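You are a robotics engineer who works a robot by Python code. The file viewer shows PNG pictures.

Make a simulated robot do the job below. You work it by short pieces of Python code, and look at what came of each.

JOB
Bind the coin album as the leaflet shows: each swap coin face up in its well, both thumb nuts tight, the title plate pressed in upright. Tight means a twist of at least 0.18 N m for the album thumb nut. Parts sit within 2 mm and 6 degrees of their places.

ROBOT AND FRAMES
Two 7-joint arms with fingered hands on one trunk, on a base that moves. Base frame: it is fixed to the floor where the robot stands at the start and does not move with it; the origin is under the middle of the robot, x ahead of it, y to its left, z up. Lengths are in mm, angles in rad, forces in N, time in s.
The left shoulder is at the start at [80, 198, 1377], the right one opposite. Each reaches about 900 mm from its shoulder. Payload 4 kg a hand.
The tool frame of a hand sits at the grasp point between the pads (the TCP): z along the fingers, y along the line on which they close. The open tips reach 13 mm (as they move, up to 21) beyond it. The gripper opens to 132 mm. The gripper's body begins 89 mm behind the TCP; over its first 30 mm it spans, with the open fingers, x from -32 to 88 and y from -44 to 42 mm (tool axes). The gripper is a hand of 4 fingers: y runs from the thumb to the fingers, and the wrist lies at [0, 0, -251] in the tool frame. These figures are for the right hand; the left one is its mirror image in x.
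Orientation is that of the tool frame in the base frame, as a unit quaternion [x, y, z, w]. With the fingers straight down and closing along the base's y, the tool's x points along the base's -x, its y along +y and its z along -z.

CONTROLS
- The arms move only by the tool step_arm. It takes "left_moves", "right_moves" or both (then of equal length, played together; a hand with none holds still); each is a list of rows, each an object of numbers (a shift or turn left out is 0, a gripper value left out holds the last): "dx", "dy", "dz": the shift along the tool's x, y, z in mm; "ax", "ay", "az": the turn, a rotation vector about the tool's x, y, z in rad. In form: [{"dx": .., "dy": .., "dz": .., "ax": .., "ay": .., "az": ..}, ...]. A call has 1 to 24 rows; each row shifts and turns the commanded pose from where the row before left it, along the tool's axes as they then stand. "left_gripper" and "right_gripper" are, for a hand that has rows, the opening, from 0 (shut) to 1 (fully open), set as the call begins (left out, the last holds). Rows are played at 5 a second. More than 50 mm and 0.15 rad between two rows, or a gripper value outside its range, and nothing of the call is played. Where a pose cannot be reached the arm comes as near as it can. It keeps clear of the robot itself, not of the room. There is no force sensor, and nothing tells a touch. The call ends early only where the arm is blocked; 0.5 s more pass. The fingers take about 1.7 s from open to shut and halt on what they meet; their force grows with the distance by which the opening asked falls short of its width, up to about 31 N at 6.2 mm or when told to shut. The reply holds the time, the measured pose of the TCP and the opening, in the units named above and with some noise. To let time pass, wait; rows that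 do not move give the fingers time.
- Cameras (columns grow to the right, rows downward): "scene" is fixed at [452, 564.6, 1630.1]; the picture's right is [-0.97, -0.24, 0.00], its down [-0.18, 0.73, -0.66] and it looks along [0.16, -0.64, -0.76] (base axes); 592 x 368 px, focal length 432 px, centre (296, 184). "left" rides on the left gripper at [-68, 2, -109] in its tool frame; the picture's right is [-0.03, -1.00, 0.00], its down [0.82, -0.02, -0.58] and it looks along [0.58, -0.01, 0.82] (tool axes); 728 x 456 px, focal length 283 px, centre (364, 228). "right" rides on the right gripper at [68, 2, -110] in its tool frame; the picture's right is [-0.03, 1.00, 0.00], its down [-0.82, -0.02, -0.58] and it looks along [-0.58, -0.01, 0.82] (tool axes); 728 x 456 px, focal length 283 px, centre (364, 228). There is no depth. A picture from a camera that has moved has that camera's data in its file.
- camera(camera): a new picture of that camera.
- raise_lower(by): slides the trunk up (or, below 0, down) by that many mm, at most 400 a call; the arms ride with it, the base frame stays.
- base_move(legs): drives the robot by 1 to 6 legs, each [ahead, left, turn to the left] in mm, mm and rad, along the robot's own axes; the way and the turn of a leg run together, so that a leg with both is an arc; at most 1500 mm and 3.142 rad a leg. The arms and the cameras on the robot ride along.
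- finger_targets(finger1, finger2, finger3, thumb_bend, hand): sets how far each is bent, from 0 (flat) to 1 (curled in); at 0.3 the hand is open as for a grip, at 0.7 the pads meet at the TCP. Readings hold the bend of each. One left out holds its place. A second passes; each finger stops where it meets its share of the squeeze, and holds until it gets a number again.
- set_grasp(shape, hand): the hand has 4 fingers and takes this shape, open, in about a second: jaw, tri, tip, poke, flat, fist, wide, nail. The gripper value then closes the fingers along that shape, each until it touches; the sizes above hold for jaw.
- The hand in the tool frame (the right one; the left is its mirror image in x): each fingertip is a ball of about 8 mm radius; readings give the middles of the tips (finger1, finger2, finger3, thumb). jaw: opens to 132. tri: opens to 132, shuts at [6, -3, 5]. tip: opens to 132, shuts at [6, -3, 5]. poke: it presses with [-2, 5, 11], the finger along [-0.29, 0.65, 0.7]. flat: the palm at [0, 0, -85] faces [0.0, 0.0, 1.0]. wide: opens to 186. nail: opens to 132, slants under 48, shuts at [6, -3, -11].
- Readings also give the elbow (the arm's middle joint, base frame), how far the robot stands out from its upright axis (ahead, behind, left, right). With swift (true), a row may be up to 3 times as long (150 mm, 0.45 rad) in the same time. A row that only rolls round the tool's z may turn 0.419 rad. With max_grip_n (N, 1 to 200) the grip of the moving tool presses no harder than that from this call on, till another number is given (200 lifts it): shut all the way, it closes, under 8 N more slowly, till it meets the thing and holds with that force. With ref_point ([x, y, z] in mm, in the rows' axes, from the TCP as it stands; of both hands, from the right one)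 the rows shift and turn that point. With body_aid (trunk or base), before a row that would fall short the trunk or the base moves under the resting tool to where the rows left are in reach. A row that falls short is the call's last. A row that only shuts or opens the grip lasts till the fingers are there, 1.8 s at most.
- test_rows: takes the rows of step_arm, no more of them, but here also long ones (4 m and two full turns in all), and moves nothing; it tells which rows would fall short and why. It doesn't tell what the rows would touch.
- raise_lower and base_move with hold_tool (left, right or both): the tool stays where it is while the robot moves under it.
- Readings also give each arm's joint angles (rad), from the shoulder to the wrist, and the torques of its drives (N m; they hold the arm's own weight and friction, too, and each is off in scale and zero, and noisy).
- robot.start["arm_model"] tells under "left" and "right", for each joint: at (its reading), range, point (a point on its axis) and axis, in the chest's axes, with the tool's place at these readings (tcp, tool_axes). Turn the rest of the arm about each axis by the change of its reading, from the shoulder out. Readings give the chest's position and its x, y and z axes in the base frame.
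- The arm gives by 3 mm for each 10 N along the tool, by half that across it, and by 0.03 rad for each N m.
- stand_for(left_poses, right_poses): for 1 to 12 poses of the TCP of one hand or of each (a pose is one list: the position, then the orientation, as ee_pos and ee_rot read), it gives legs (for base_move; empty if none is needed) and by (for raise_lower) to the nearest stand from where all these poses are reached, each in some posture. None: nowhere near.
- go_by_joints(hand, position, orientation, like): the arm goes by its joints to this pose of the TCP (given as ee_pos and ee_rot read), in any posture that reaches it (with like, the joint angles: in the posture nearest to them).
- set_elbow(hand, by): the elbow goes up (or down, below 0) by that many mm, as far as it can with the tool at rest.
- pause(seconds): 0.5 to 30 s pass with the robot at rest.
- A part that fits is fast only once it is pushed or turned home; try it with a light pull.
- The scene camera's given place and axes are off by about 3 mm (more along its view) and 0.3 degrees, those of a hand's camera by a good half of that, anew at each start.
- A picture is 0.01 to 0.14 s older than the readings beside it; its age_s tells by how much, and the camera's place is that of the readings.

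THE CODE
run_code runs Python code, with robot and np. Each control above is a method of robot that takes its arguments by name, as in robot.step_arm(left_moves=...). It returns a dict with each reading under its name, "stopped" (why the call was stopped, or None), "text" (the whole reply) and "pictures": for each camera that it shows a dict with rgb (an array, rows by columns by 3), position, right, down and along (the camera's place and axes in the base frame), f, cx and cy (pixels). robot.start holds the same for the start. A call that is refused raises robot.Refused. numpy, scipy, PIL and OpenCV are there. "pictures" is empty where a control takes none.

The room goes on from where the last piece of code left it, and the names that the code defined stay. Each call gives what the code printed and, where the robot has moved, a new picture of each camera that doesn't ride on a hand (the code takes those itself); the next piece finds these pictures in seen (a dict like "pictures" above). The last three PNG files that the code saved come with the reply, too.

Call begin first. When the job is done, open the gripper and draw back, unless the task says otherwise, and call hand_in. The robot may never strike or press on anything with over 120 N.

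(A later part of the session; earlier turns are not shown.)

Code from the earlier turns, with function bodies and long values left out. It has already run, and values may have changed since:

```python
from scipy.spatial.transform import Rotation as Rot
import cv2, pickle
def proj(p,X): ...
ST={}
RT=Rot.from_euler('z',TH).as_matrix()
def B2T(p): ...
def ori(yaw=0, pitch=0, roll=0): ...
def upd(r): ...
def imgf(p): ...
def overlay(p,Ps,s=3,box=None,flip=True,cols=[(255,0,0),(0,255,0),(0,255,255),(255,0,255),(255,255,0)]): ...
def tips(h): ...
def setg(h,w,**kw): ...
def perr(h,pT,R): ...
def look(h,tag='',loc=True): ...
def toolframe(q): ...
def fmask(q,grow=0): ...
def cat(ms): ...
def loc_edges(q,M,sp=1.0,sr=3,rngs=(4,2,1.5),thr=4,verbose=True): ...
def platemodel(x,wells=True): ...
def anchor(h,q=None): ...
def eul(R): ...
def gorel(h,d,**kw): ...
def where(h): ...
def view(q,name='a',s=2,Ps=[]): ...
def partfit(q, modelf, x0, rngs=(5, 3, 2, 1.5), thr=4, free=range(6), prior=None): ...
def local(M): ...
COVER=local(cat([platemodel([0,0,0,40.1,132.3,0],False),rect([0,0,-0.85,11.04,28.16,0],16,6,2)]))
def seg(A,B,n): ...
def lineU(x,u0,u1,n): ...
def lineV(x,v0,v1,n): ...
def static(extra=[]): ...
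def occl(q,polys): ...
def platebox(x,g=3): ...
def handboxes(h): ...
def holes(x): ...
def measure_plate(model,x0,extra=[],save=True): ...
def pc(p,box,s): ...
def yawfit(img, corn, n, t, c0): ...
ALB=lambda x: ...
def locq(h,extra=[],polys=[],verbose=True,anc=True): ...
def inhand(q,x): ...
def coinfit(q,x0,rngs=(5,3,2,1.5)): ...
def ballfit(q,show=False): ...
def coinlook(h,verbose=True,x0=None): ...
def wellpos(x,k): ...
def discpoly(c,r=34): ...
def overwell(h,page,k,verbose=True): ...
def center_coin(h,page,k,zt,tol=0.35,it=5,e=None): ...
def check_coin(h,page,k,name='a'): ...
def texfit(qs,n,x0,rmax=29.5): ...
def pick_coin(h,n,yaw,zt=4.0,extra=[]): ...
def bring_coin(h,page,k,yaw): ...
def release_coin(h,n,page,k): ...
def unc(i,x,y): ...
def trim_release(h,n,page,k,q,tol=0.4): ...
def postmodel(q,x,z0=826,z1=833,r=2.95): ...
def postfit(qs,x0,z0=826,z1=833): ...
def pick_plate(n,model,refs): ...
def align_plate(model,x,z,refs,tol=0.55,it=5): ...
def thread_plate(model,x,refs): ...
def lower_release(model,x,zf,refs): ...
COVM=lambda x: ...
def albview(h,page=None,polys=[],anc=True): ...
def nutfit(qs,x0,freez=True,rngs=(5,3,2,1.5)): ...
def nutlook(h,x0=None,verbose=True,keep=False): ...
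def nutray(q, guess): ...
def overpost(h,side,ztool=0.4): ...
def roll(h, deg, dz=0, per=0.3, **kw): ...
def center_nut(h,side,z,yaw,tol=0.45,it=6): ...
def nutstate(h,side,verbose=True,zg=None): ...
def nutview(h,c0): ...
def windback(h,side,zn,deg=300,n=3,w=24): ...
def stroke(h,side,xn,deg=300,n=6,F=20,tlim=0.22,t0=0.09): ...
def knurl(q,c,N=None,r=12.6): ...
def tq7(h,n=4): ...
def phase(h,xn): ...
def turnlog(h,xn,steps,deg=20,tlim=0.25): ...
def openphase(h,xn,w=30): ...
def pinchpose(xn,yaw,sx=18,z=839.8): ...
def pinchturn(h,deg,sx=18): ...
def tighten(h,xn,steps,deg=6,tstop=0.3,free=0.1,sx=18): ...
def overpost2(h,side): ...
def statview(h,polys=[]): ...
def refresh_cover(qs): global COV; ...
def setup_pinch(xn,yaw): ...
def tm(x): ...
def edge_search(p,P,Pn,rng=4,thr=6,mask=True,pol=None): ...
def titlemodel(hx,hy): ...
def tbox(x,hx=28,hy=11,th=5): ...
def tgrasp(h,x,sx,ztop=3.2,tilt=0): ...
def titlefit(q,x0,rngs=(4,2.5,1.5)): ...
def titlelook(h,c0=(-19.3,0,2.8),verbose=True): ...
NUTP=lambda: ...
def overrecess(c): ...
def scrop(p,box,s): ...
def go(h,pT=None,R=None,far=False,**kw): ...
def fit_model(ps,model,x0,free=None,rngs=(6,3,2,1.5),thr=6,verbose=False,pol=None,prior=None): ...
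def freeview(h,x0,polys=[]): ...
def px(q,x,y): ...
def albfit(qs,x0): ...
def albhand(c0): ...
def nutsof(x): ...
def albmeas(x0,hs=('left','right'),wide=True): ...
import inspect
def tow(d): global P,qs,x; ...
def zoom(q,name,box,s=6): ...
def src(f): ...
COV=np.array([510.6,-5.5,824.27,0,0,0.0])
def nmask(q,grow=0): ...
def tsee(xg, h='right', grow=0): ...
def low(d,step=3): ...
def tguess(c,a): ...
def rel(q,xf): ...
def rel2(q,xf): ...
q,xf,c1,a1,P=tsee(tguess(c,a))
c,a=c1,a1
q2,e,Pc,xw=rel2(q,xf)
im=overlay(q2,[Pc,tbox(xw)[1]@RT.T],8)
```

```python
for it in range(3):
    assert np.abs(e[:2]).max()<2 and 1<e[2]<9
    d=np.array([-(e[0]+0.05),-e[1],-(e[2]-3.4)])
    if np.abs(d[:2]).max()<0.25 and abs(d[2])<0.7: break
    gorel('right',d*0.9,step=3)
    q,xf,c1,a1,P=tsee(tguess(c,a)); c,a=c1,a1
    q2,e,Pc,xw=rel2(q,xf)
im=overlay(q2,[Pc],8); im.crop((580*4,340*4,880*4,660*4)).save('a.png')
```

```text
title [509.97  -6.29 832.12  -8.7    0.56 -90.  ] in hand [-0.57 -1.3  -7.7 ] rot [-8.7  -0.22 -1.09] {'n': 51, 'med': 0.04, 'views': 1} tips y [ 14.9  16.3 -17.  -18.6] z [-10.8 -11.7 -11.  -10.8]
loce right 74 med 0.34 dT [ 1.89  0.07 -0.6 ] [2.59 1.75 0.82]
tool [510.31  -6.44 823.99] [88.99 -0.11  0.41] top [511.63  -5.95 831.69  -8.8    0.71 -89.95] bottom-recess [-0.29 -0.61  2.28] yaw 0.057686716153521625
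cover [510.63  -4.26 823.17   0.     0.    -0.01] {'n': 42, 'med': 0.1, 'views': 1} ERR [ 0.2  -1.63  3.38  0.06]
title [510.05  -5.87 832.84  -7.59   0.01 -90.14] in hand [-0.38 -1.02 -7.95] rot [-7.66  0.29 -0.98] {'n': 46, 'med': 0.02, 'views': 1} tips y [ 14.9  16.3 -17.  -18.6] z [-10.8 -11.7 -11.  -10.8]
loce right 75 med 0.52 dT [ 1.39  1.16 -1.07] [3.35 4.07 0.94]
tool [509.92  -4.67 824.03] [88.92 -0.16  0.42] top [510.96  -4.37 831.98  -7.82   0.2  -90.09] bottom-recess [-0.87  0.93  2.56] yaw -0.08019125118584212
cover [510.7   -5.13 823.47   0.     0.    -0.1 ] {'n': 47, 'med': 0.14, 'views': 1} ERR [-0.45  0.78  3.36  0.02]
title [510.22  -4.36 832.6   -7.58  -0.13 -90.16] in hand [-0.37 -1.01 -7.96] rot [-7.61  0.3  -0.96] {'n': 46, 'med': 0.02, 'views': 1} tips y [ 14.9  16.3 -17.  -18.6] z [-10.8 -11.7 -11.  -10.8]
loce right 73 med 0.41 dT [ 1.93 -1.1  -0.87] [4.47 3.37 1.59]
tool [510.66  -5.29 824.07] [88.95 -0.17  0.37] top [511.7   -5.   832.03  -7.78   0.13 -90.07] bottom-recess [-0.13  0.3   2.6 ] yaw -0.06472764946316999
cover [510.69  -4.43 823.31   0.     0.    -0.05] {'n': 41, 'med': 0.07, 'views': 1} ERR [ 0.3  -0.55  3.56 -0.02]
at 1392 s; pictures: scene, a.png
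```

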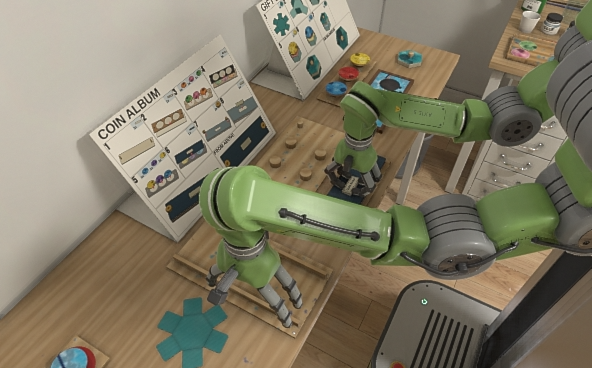

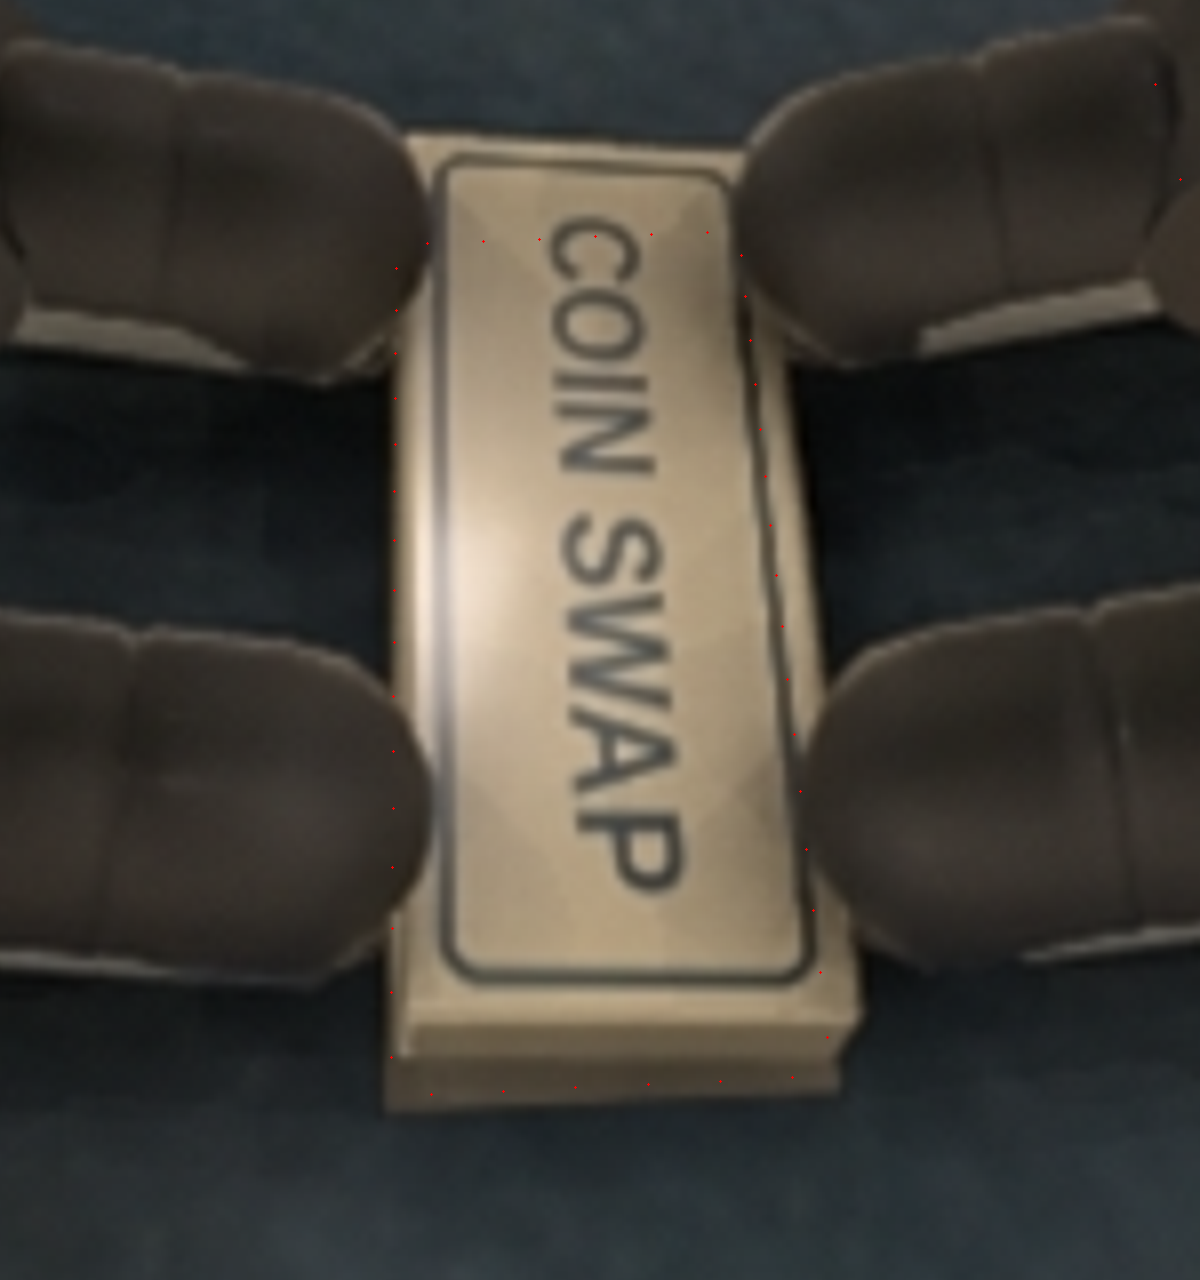

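```python
def rel2(q,xf):
    q2,xw,bot=rel(q,xf)
    xc,info,Pc=partfit(q2,COVER,COV,free=[0,2,5],rngs=(3,2,1.5),prior=[1,0.5,0.5])
    assert np.abs(xc-COV)[:3].max()<2,xc
    e=np.r_[bot-xc[:3],xw[5]+90-xc[5]]
    print('cover',xc,info,'ERR',e)
    return q2,e,Pc,xw
gorel('right',[-0.35,-0.3,-1.2],step=2)
q,xf,c1,a1,P=tsee(tguess(c,a)); c,a=c1,a1
q2,e,Pc,xw=rel2(q,xf)
im=overlay(q2,[Pc],8); im.crop((580*4,340*4,880*4,660*4)).save('a.png')
```

```text
title [509.01  -5.75 830.64  -7.7    0.03 -90.17] in hand [-0.41 -1.05 -7.9 ] rot [-7.73  0.22 -0.93] {'n': 46, 'med': 0.02, 'views': 1} tips y [ 14.9  16.3 -17.  -18.6] z [-10.8 -11.7 -11.  -10.8]
loce right 73 med 0.43 dT [2.17 0.05 0.39] [3.83 2.73 1.61]
tool [509.72  -5.65 823.38] [88.98 -0.12  0.41] top [510.79  -5.31 831.28  -7.86   0.25 -90.08] bottom-recess [-1.04 -0.01  1.86] yaw -0.0674358289552731
cover [510.65  -5.28 823.42   0.     0.    -0.04] {'n': 40, 'med': 0.14, 'views': 1} ERR [-0.57 -0.01  2.71 -0.03]
at 1393 s; pictures: scene, a.png
```

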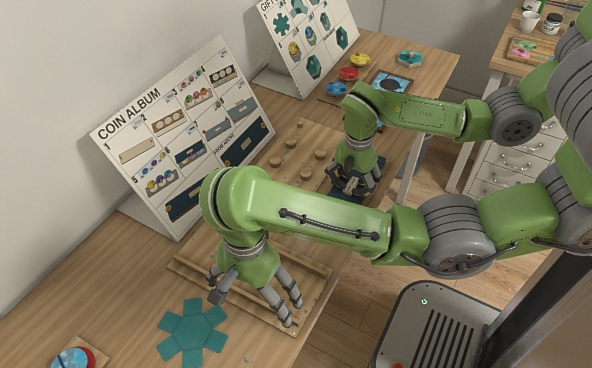

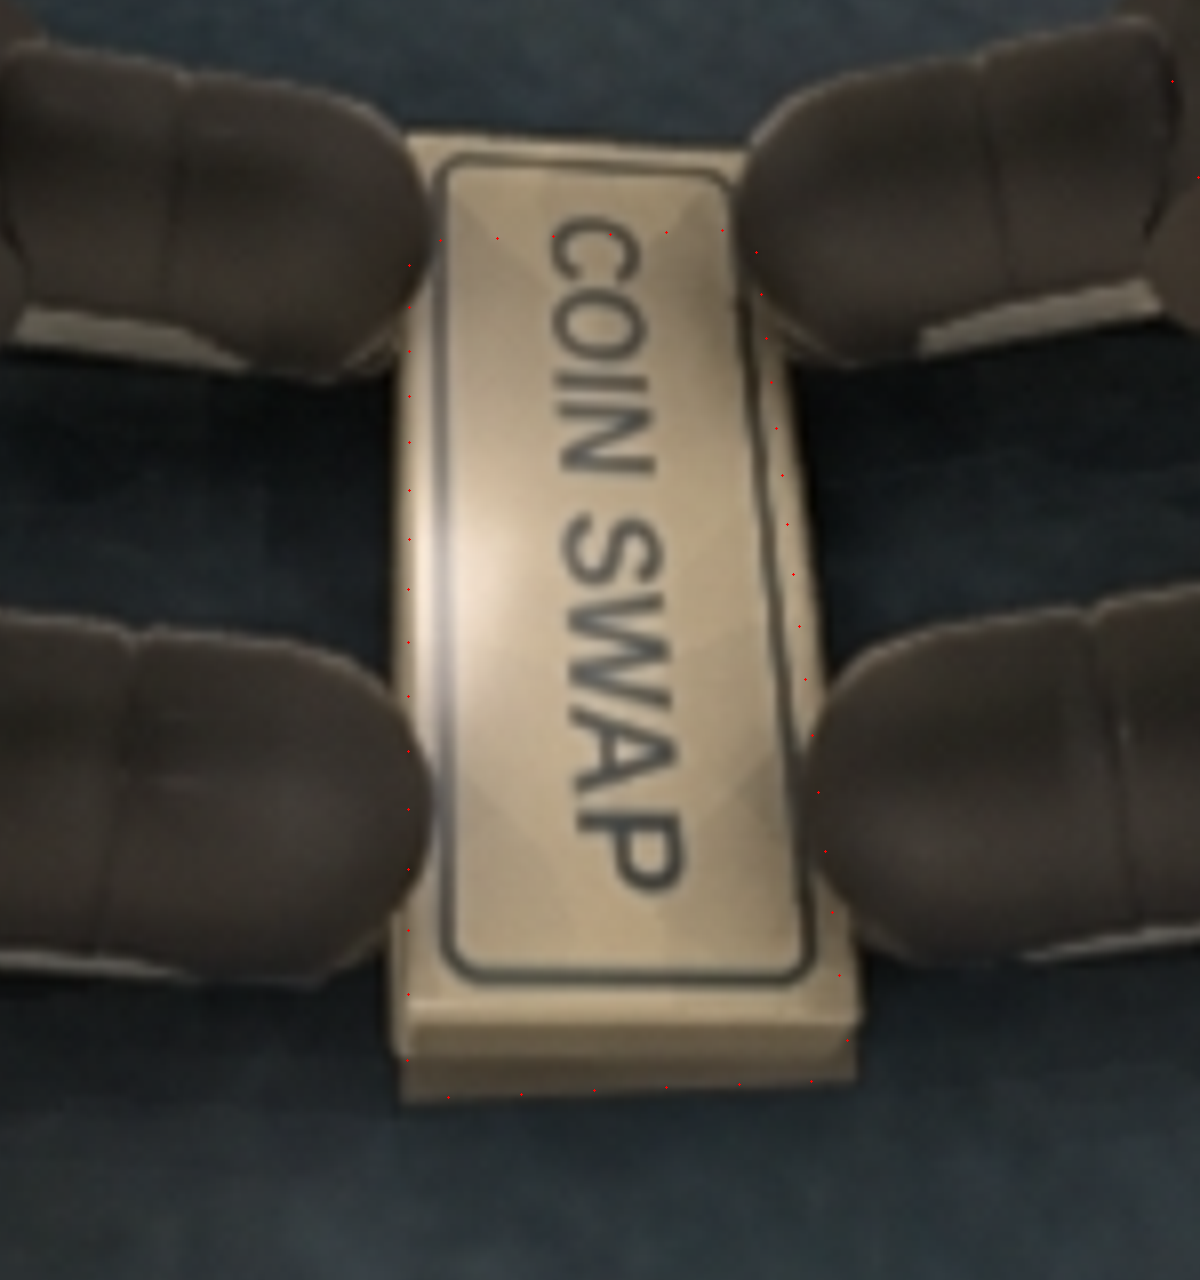

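```python
gorel('right',[0.3,-0.1,-2.4],step=1.5)
q,xf,c1,a1,P=tsee(tguess(c,a)); c,a=c1,a1
q2,e,Pc,xw=rel2(q,xf)
im=overlay(q2,[Pc],8); im.crop((580*4,340*4,880*4,660*4)).save('a.png')
```

```text
title [508.44  -6.41 830.13  -0.2   -0.4  -90.38] in hand [-0.32 -0.19 -7.37] rot [-0.33  0.61 -0.78] {'n': 47, 'med': 0.02, 'views': 1} tips y [ 15.9  16.3 -15.8 -17.4] z [-11.5 -11.7 -12.1 -11.6]
loce right 71 med 0.38 dT [ 2.64  0.18 -1.95] [3.15 2.71 2.48]
tool [510.44  -6.17 821.02] [88.98 -0.03  0.39] top [510.63  -5.9  828.4   -0.36  -0.22 -90.24] bottom-recess [-0.52 -0.63 -1.07] yaw -0.23452499484934206
cover [510.67  -5.28 823.36   0.     0.    -0.04] {'n': 41, 'med': 0.17, 'views': 1} ERR [-0.07 -0.63 -0.17 -0.2 ]
at 1394 s; pictures: scene, a.png
```

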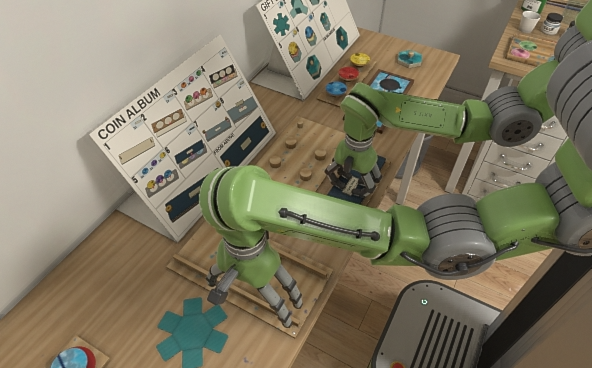

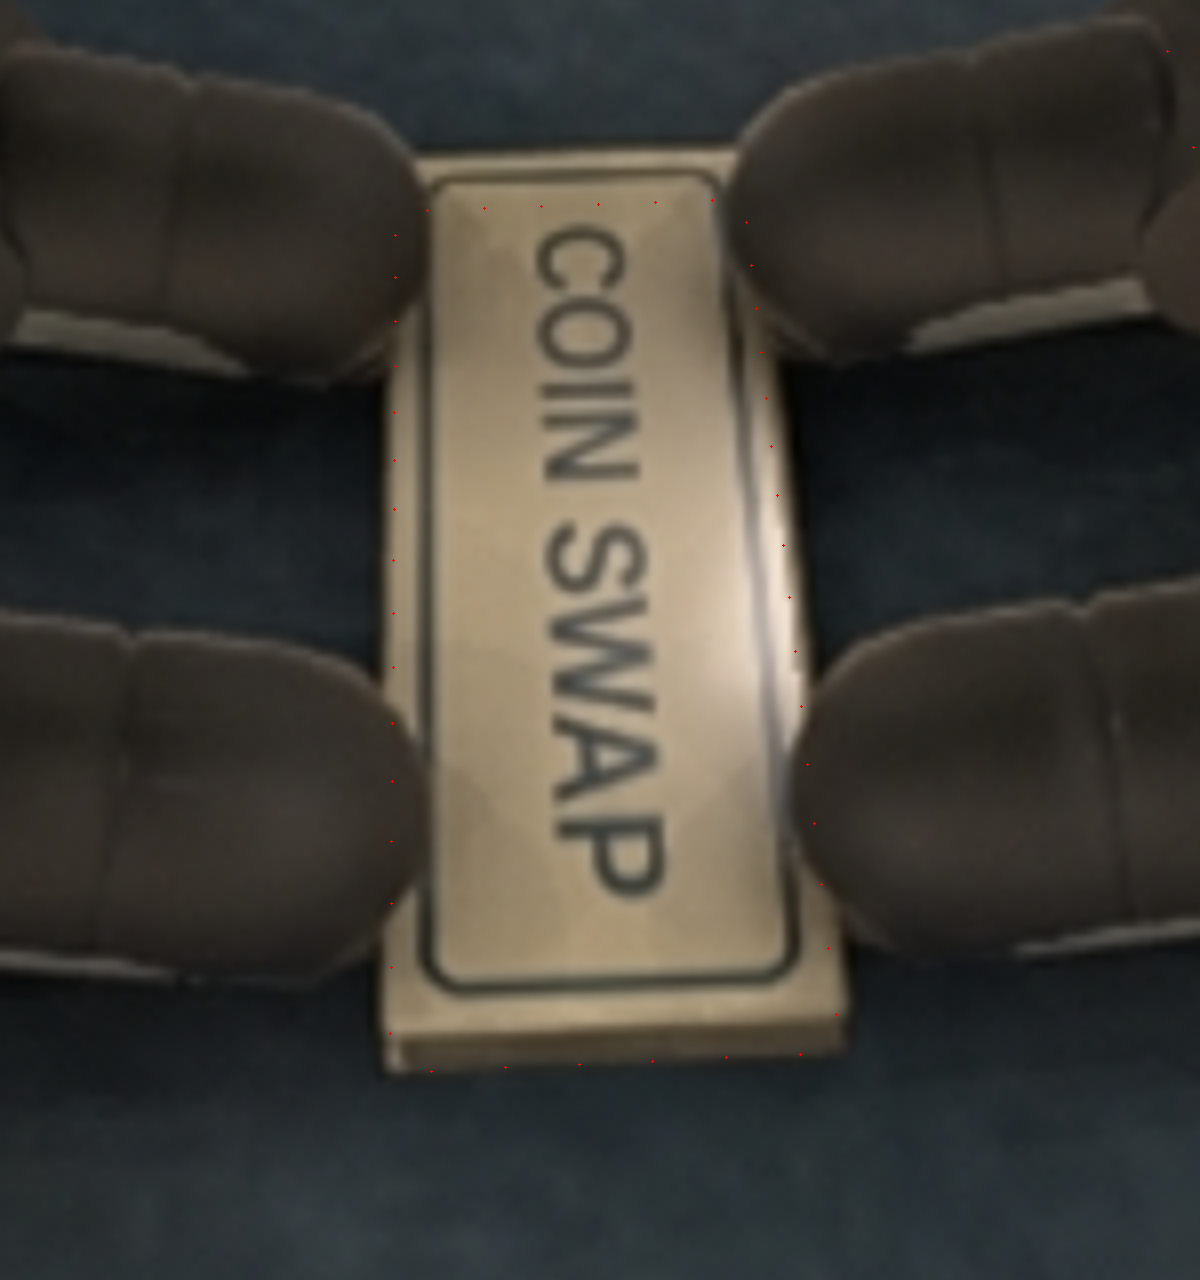

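```python
gorel('right',[0.0,0.5,0],step=1.5)
q,xf,c1,a1,P=tsee(tguess(c,a)); c,a=c1,a1
q2,e,Pc,xw=rel2(q,xf)
im=overlay(q2,[Pc],8); im.crop((580*4,340*4,880*4,660*4)).save('a.png')
print(np.round(ST['right_joint torques'],1))
```

```text
title [508.42  -6.39 830.16  -0.16  -0.39 -90.39] in hand [-0.32 -0.18 -7.38] rot [-0.28  0.62 -0.77] {'n': 47, 'med': 0.02, 'views': 1} tips y [ 15.9  16.3 -15.8 -17.4] z [-11.5 -11.7 -12.1 -11.6]
loce right 71 med 0.37 dT [ 2.63  0.17 -1.97] [2.84 2.49 2.54]
tool [510.43  -6.18 821.  ] [88.98 -0.02  0.38] top [510.62  -5.92 828.38  -0.31  -0.23 -90.24] bottom-recess [-0.53 -0.66 -1.09] yaw -0.2345718963309383
cover [510.66  -5.28 823.35   0.     0.    -0.04] {'n': 41, 'med': 0.15, 'views': 1} ERR [-0.07 -0.66 -0.17 -0.2 ]
[-0.4  9.3  9.6  6.7  0.1  0.1  0.1]
at 1395 s; pictures: scene, a.png
```

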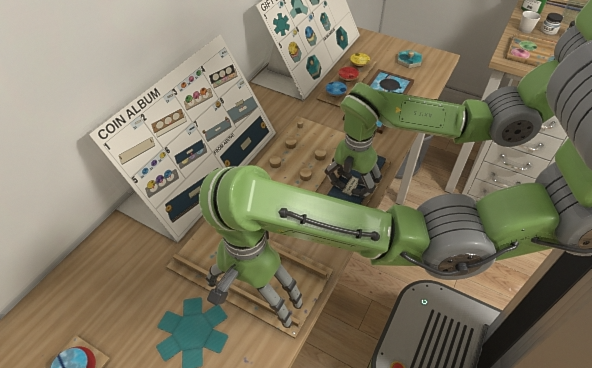

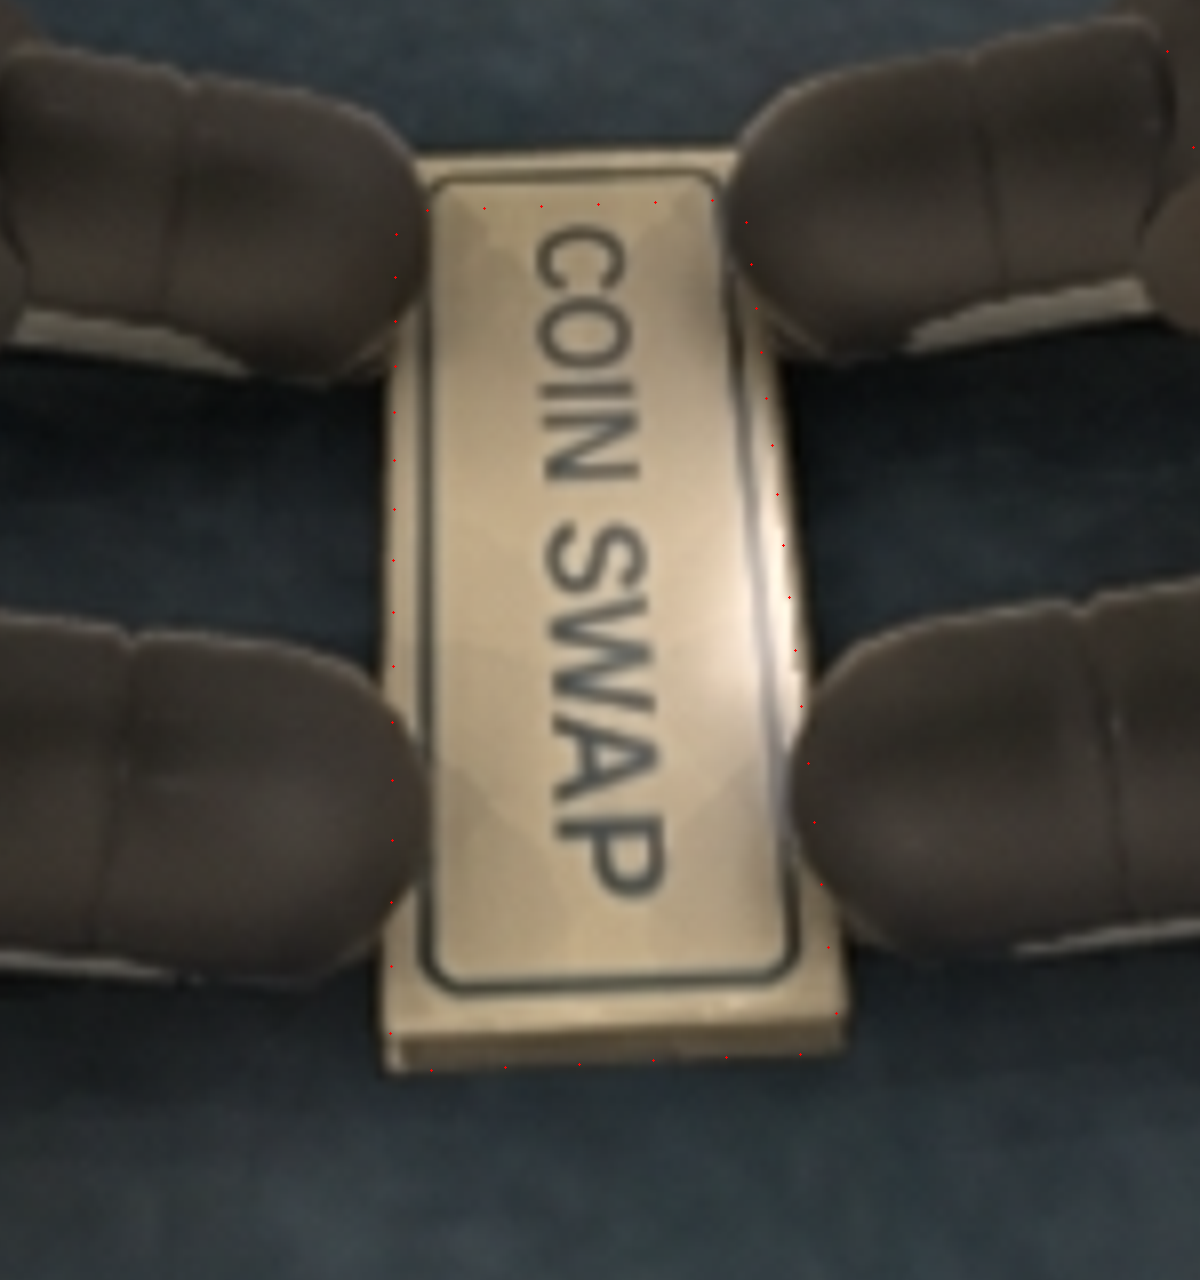

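```python
gorel('right',[0.0,0.6,0],step=1.5)
q,xf,c1,a1,P=tsee(tguess(c,a)); c,a=c1,a1
q2,e,Pc,xw=rel2(q,xf)
im=overlay(q2,[Pc],8); im.crop((580*4,340*4,880*4,660*4)).save('a.png')
print(np.round(ST['right_joint torques'],1))
if np.abs(e[:2]).max()<0.9:
    setg('right',36,max_grip_n=5)
    q,xf,c1,a1,P=tsee(tguess(c,a)); c,a=c1,a1
    q2,e,Pc,xw=rel2(q,xf)
    im=overlay(q2,[Pc],8); im.crop((580*4,340*4,880*4,660*4)).save('b.png')
```

```text
title [508.38  -6.25 829.91  -0.1   -0.25 -90.41] in hand [-0.31 -0.45 -7.05] rot [-0.27  0.45 -0.81] {'n': 46, 'med': 0.02, 'views': 1} tips y [ 14.9  16.3 -17.9 -17.4] z [-10.1 -11.7 -10.9 -11.6]
loce right 68 med 0.31 dT [ 2.03  0.85 -1.27] [-0.12  2.06 -0.41]
tool [509.77  -5.69 821.58] [88.76  0.05  0.2 ] top [510.22  -5.42 828.63  -0.22  -0.25 -90.43] bottom-recess [-0.92 -0.16 -0.84] yaw -0.42186206941794524
cover [510.26  -5.28 823.75   0.     0.    -0.18] {'n': 41, 'med': 0.11, 'views': 1} ERR [-0.06 -0.16 -0.32 -0.25]
[-1.   9.2  9.4  6.6  0.6  0.3  0.1]
title [508.42  -7.25 828.46  -0.09  -0.07 -90.28] in hand [ 0.65 -0.64 -7.3 ] rot [-0.21  0.36 -0.87] {'n': 62, 'med': 0.03, 'views': 1} tips y [ 26.1  26.2 -25.9 -26.3] z [-10.7 -10.5 -10.5 -11.7]
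loce right 68 med 0.49 dT [ 2.19  1.27 -0.52] [2.64 1.7  1.48]
tool [509.71  -4.99 820.81] [88.94  0.02  0.44] top [510.33  -5.71 828.11  -0.19   0.08 -90.19] bottom-recess [-0.8  -0.42 -1.36] yaw -0.18327109283702211
cover [510.43  -5.28 823.4    0.     0.    -0.05] {'n': 42, 'med': 0.17, 'views': 1} ERR [-0.11 -0.42 -0.5  -0.14]
at 1398 s; pictures: scene, a.png, b.png
```

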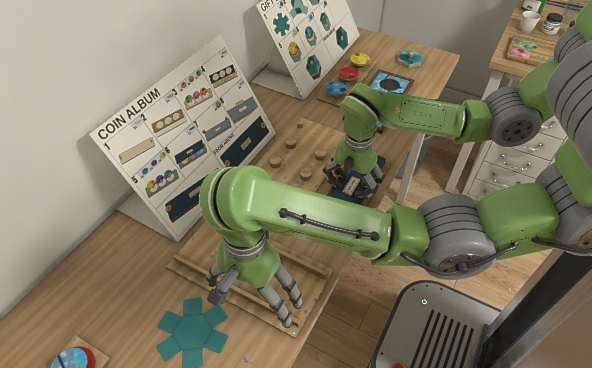

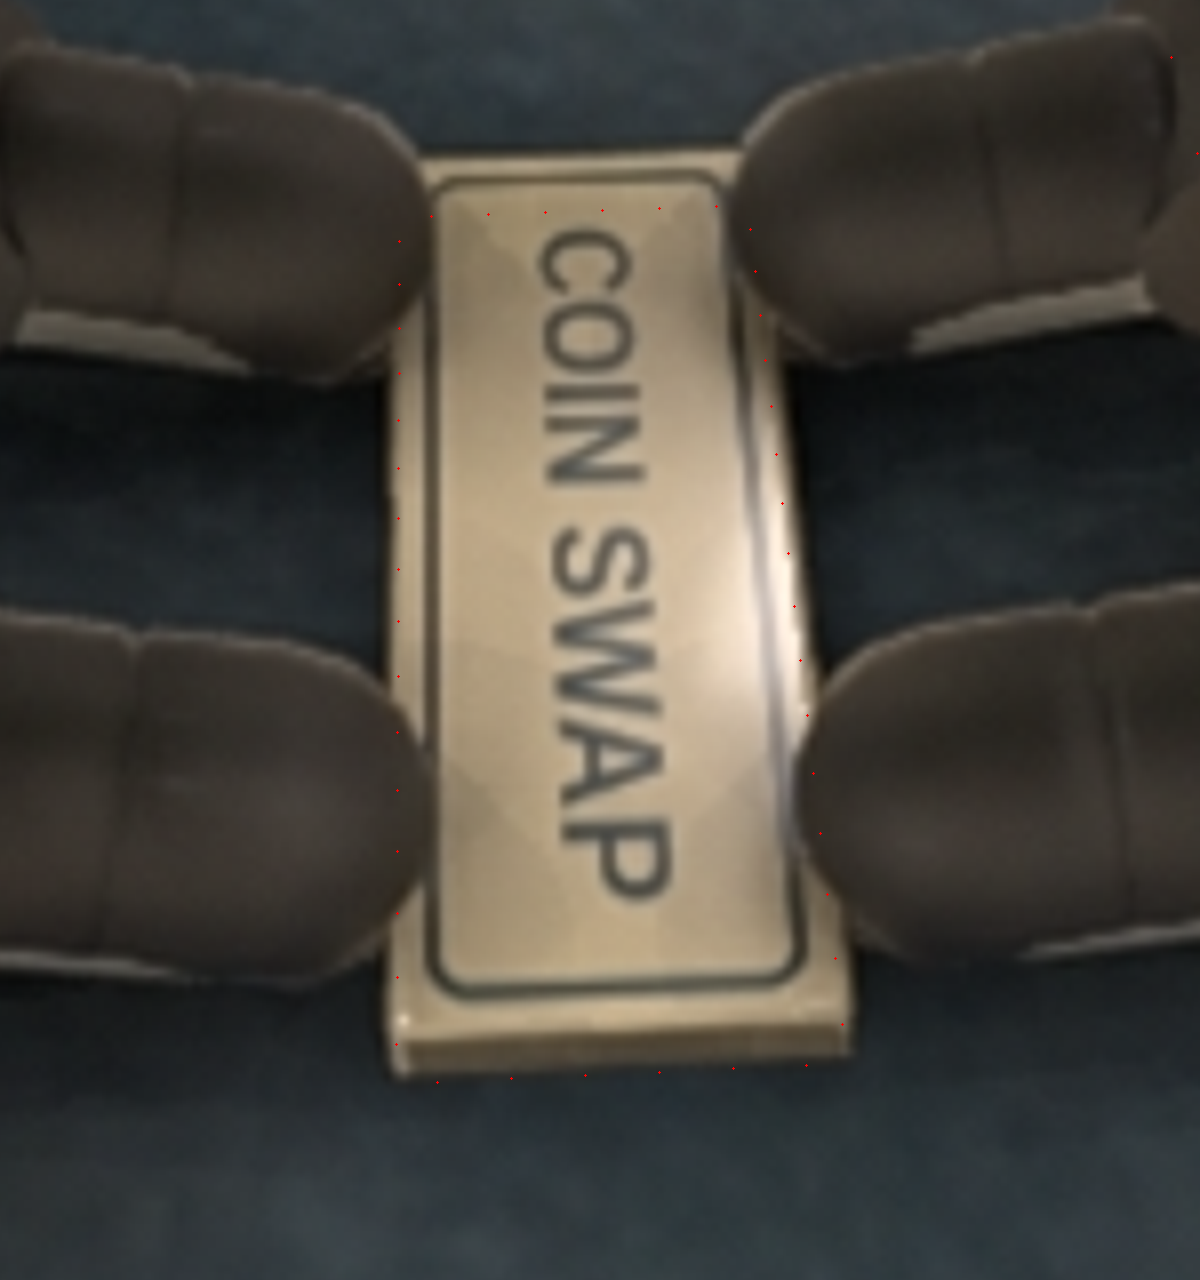

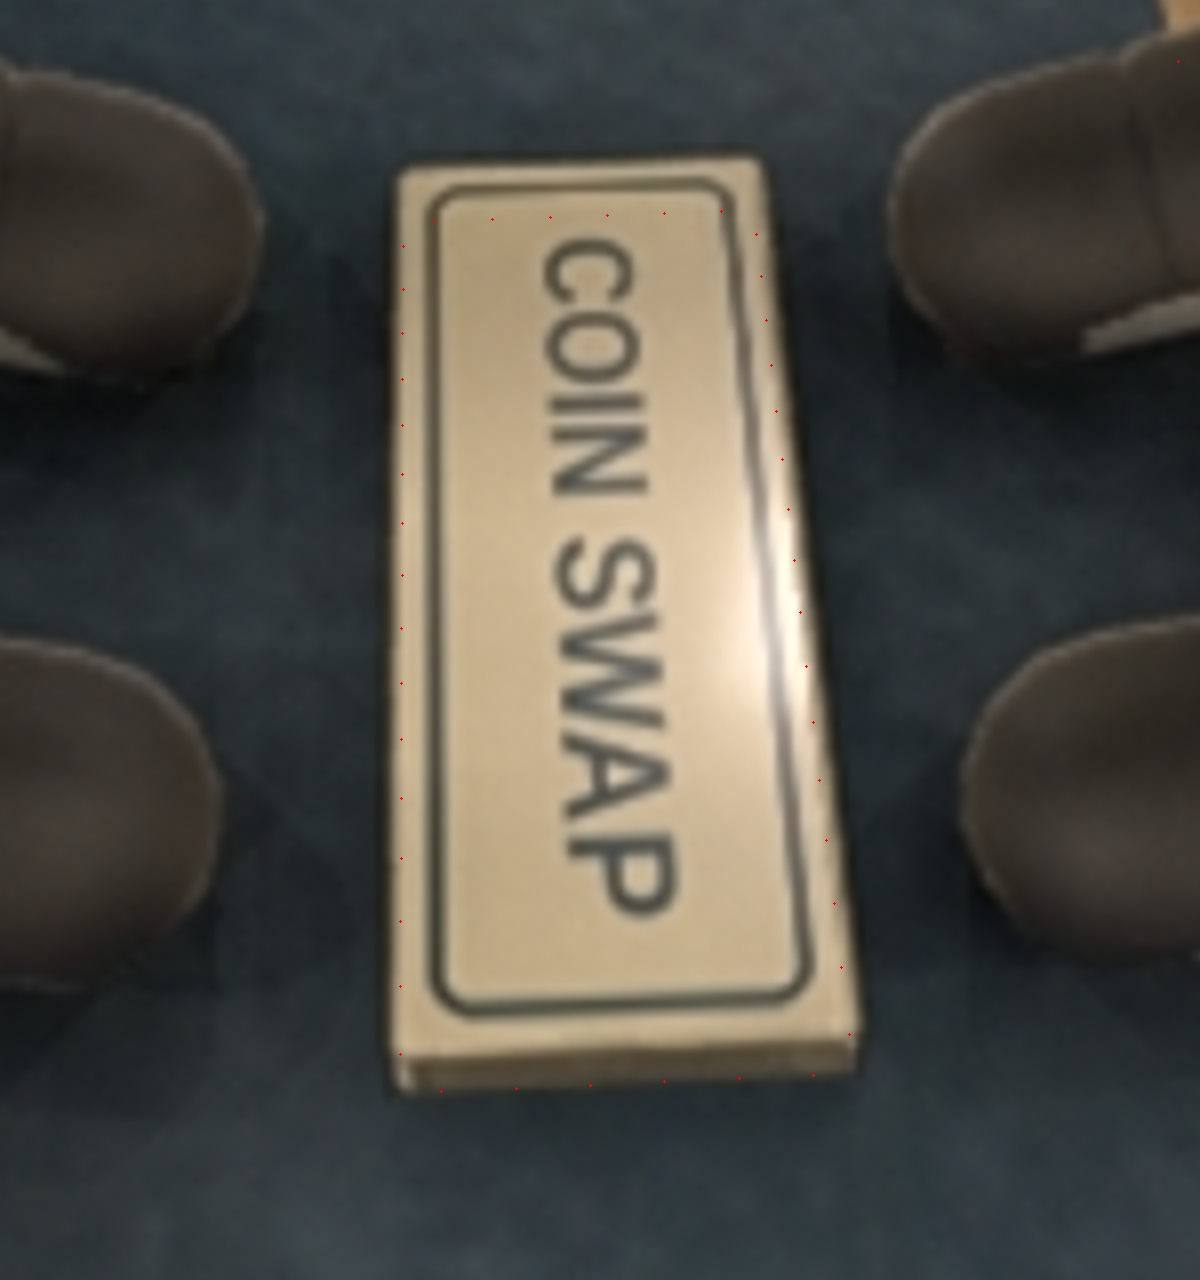

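```python
gorel('right',[0,0,12],step=4)
gorel('right',[0,0,35],step=10)
upd(robot.set_grasp(shape='jaw',hand='right'))
XP=np.array([510.4,-5.6,828.3,0,0,-90.2])
def both(qs,XP):
    # cover and title measured in the same pictures
    xc,info,Pc=partfit(qs,COVER,COV,rngs=(3,2,1.5),prior=[2,1,1,0.5,0.5,0.5])
    q3=[]
    for q in qs:
        k=dict(q);k['mask']=fmask(q,0);q3.append(k)
    xt,info2,Pt=titlefit(q3,XP,rngs=(5,3,2,1.5))
    print('cover',xc,info,'\ntitle',xt,info2,'\ntitle-cover',np.r_[xt[:5]-xc[:5],xt[5]+90-xc[5]])
    return xc,xt,Pc,Pt
def tview(h,XP):
    return statview(h,[tbox(XP,29.5,12.5,6.5)[0]@RT.T]+NUTP())
go('right',[510,-20,862],ori(90),step=10,grip=132); q1=tview('right',XP)
go('right',[505,-5,862],ori(0),step=10); q2=tview('right',XP)
go('right',[520,-5,862],ori(175),step=10); q3=tview('right',XP)
xc,xt,Pc,Pt=both([q1,q2,q3],XP)
PRE=(xc.copy(),xt.copy())
view(q2,'a',2,[Pc,Pt]); zoom(q2,'b',(560,480,900,680),8); zoom(q3,'c',(560,480,900,680),8)
```

```text
cover [509.89  -4.95 823.73  -0.1   -0.11  -0.16] {'n': 166, 'med': 0.11, 'views': 3} 
title [509.83  -5.23 828.     0.07   0.03 -90.34] {'n': 172, 'med': 0.08, 'views': 3} 
title-cover [-0.06 -0.28  4.27  0.17  0.14 -0.18]
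at 1411 s; pictures: scene, a.png, b.png, c.png
```

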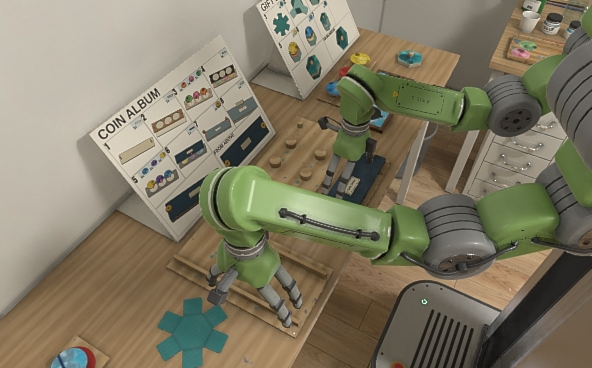

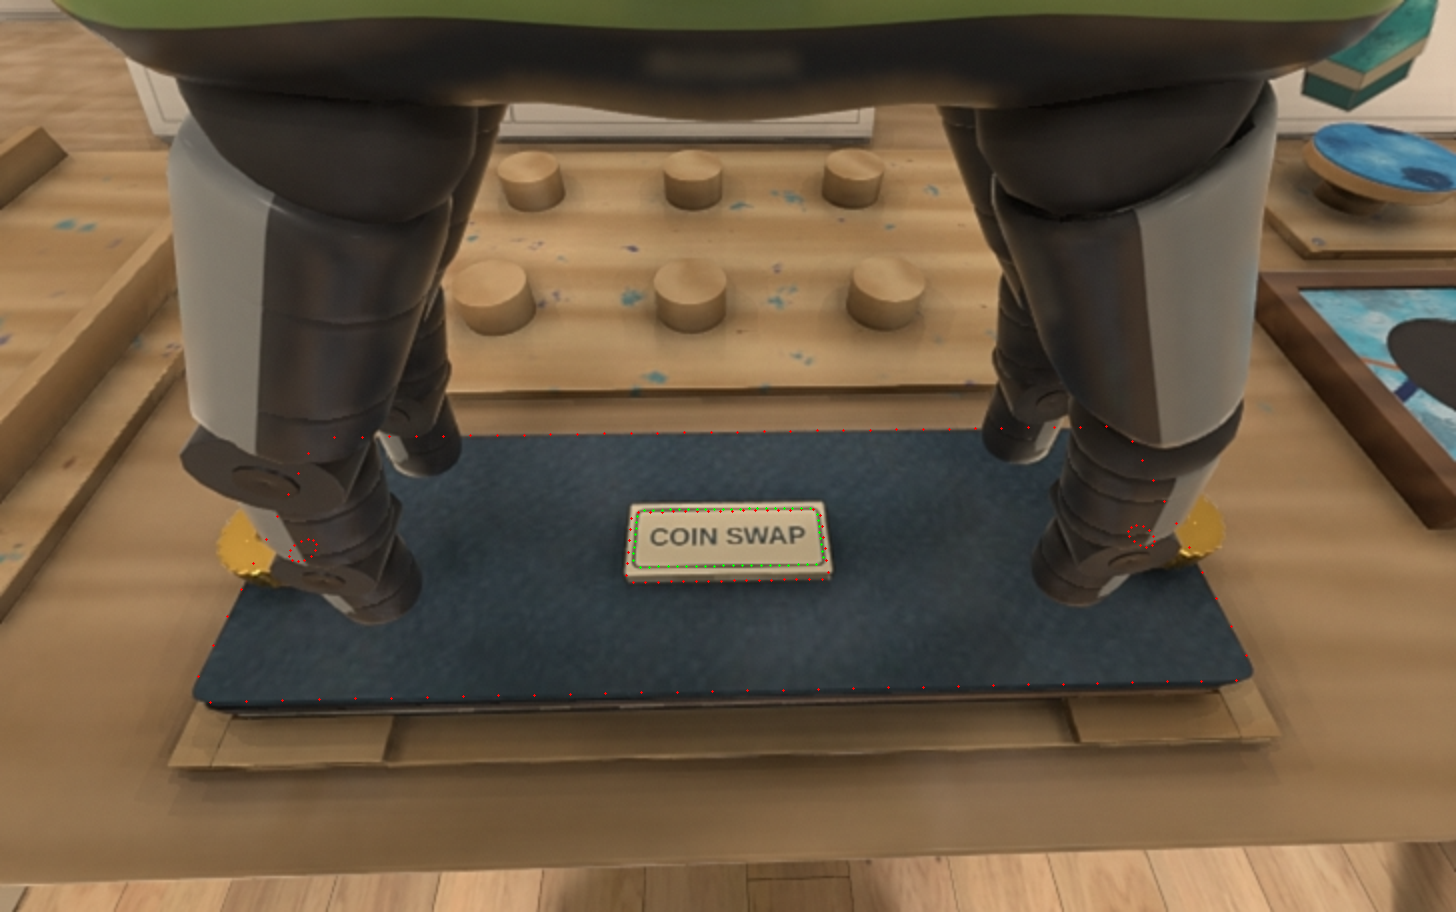

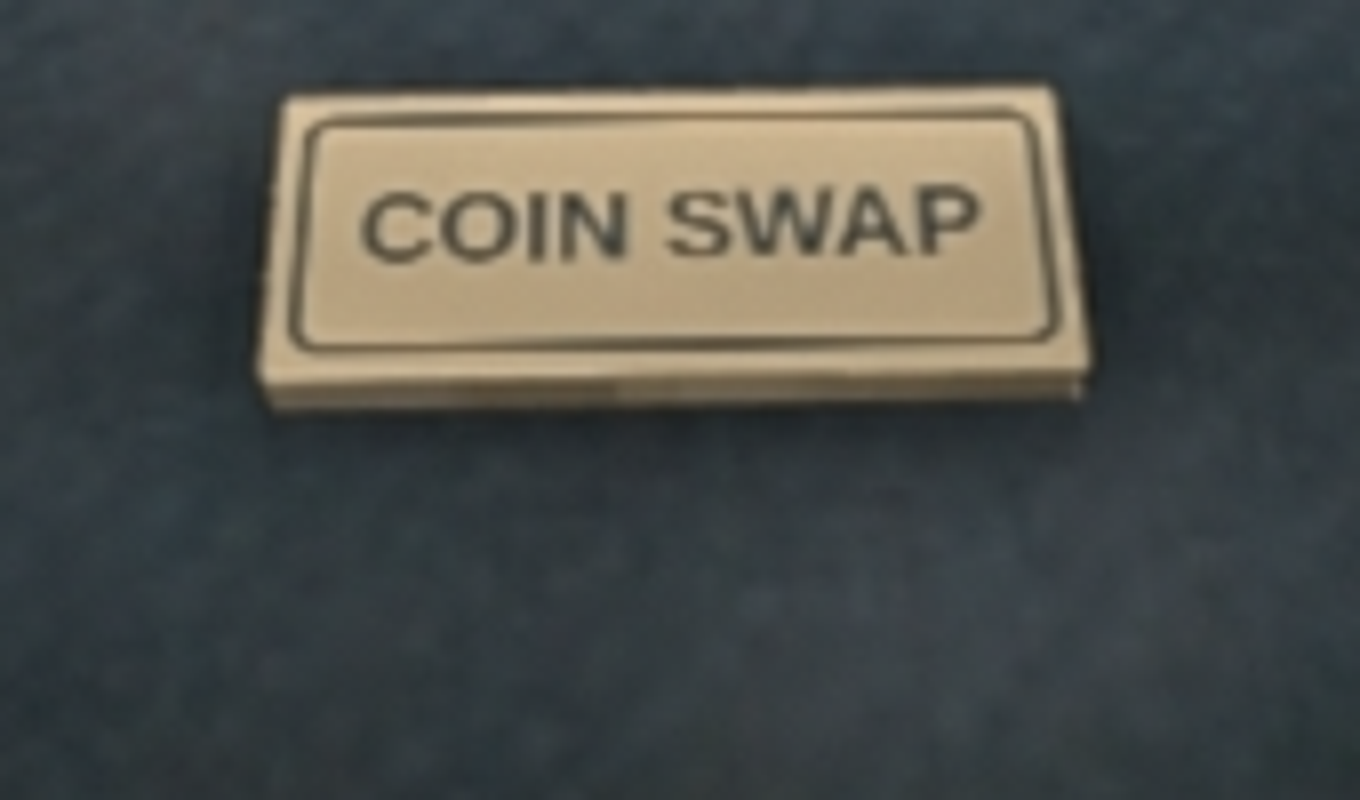

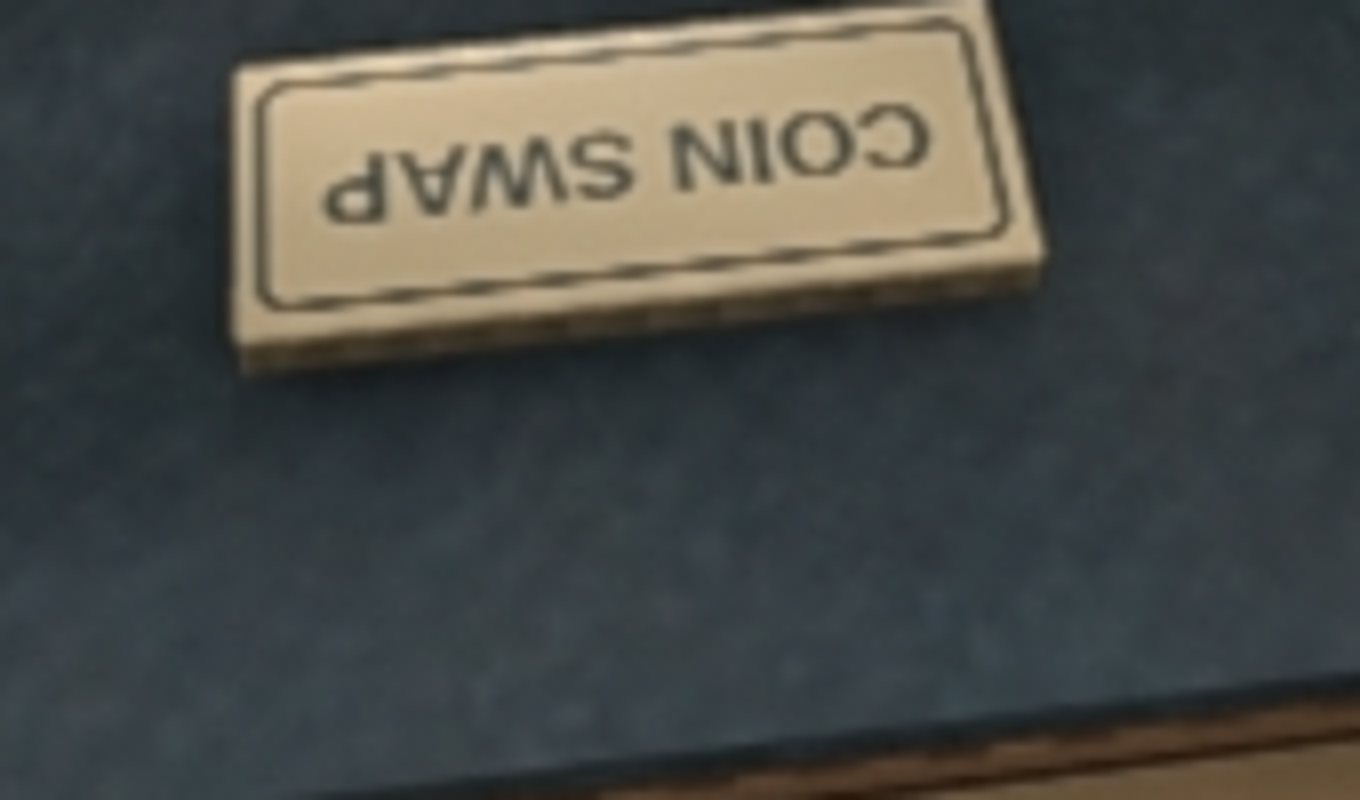

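```python
COV=np.array([510.0,-5.1,824.1,0,0,-0.15]); XP=xt.copy()
go('right',[XP[0],XP[1],866],ori(90),step=10,grip=0,max_grip_n=31)
go('left',[512,165,900],ori(90),step=30)
go('left',[512,140,875],ori(90,0,-8),step=10)
q=tview('right',XP); print(where('right'))
go('right',[XP[0],XP[1],847],ori(90),step=6)
q=tview('right',XP); print(where('right'), tips('right').tolist())
ql=statview('left',[tbox(XP,29.5,12.5,6.5)[0]@RT.T]+NUTP()+handboxes('right'))
view(q,'a',2); view(ql,'b',2)
```

```text
(array([508.82,  -7.24, 866.53]), array([90.38,  0.19, -0.24]))
(array([509.81,  -5.05, 846.2 ]), array([89.89, -0.18,  0.1 ])) [[17.4, 4.0, 5.4], [-18.8, 3.8, 4.5], [-18.0, -3.8, 5.2], [19.0, -5.4, 3.8]]
at 1421 s; pictures: scene, a.png, b.png
```

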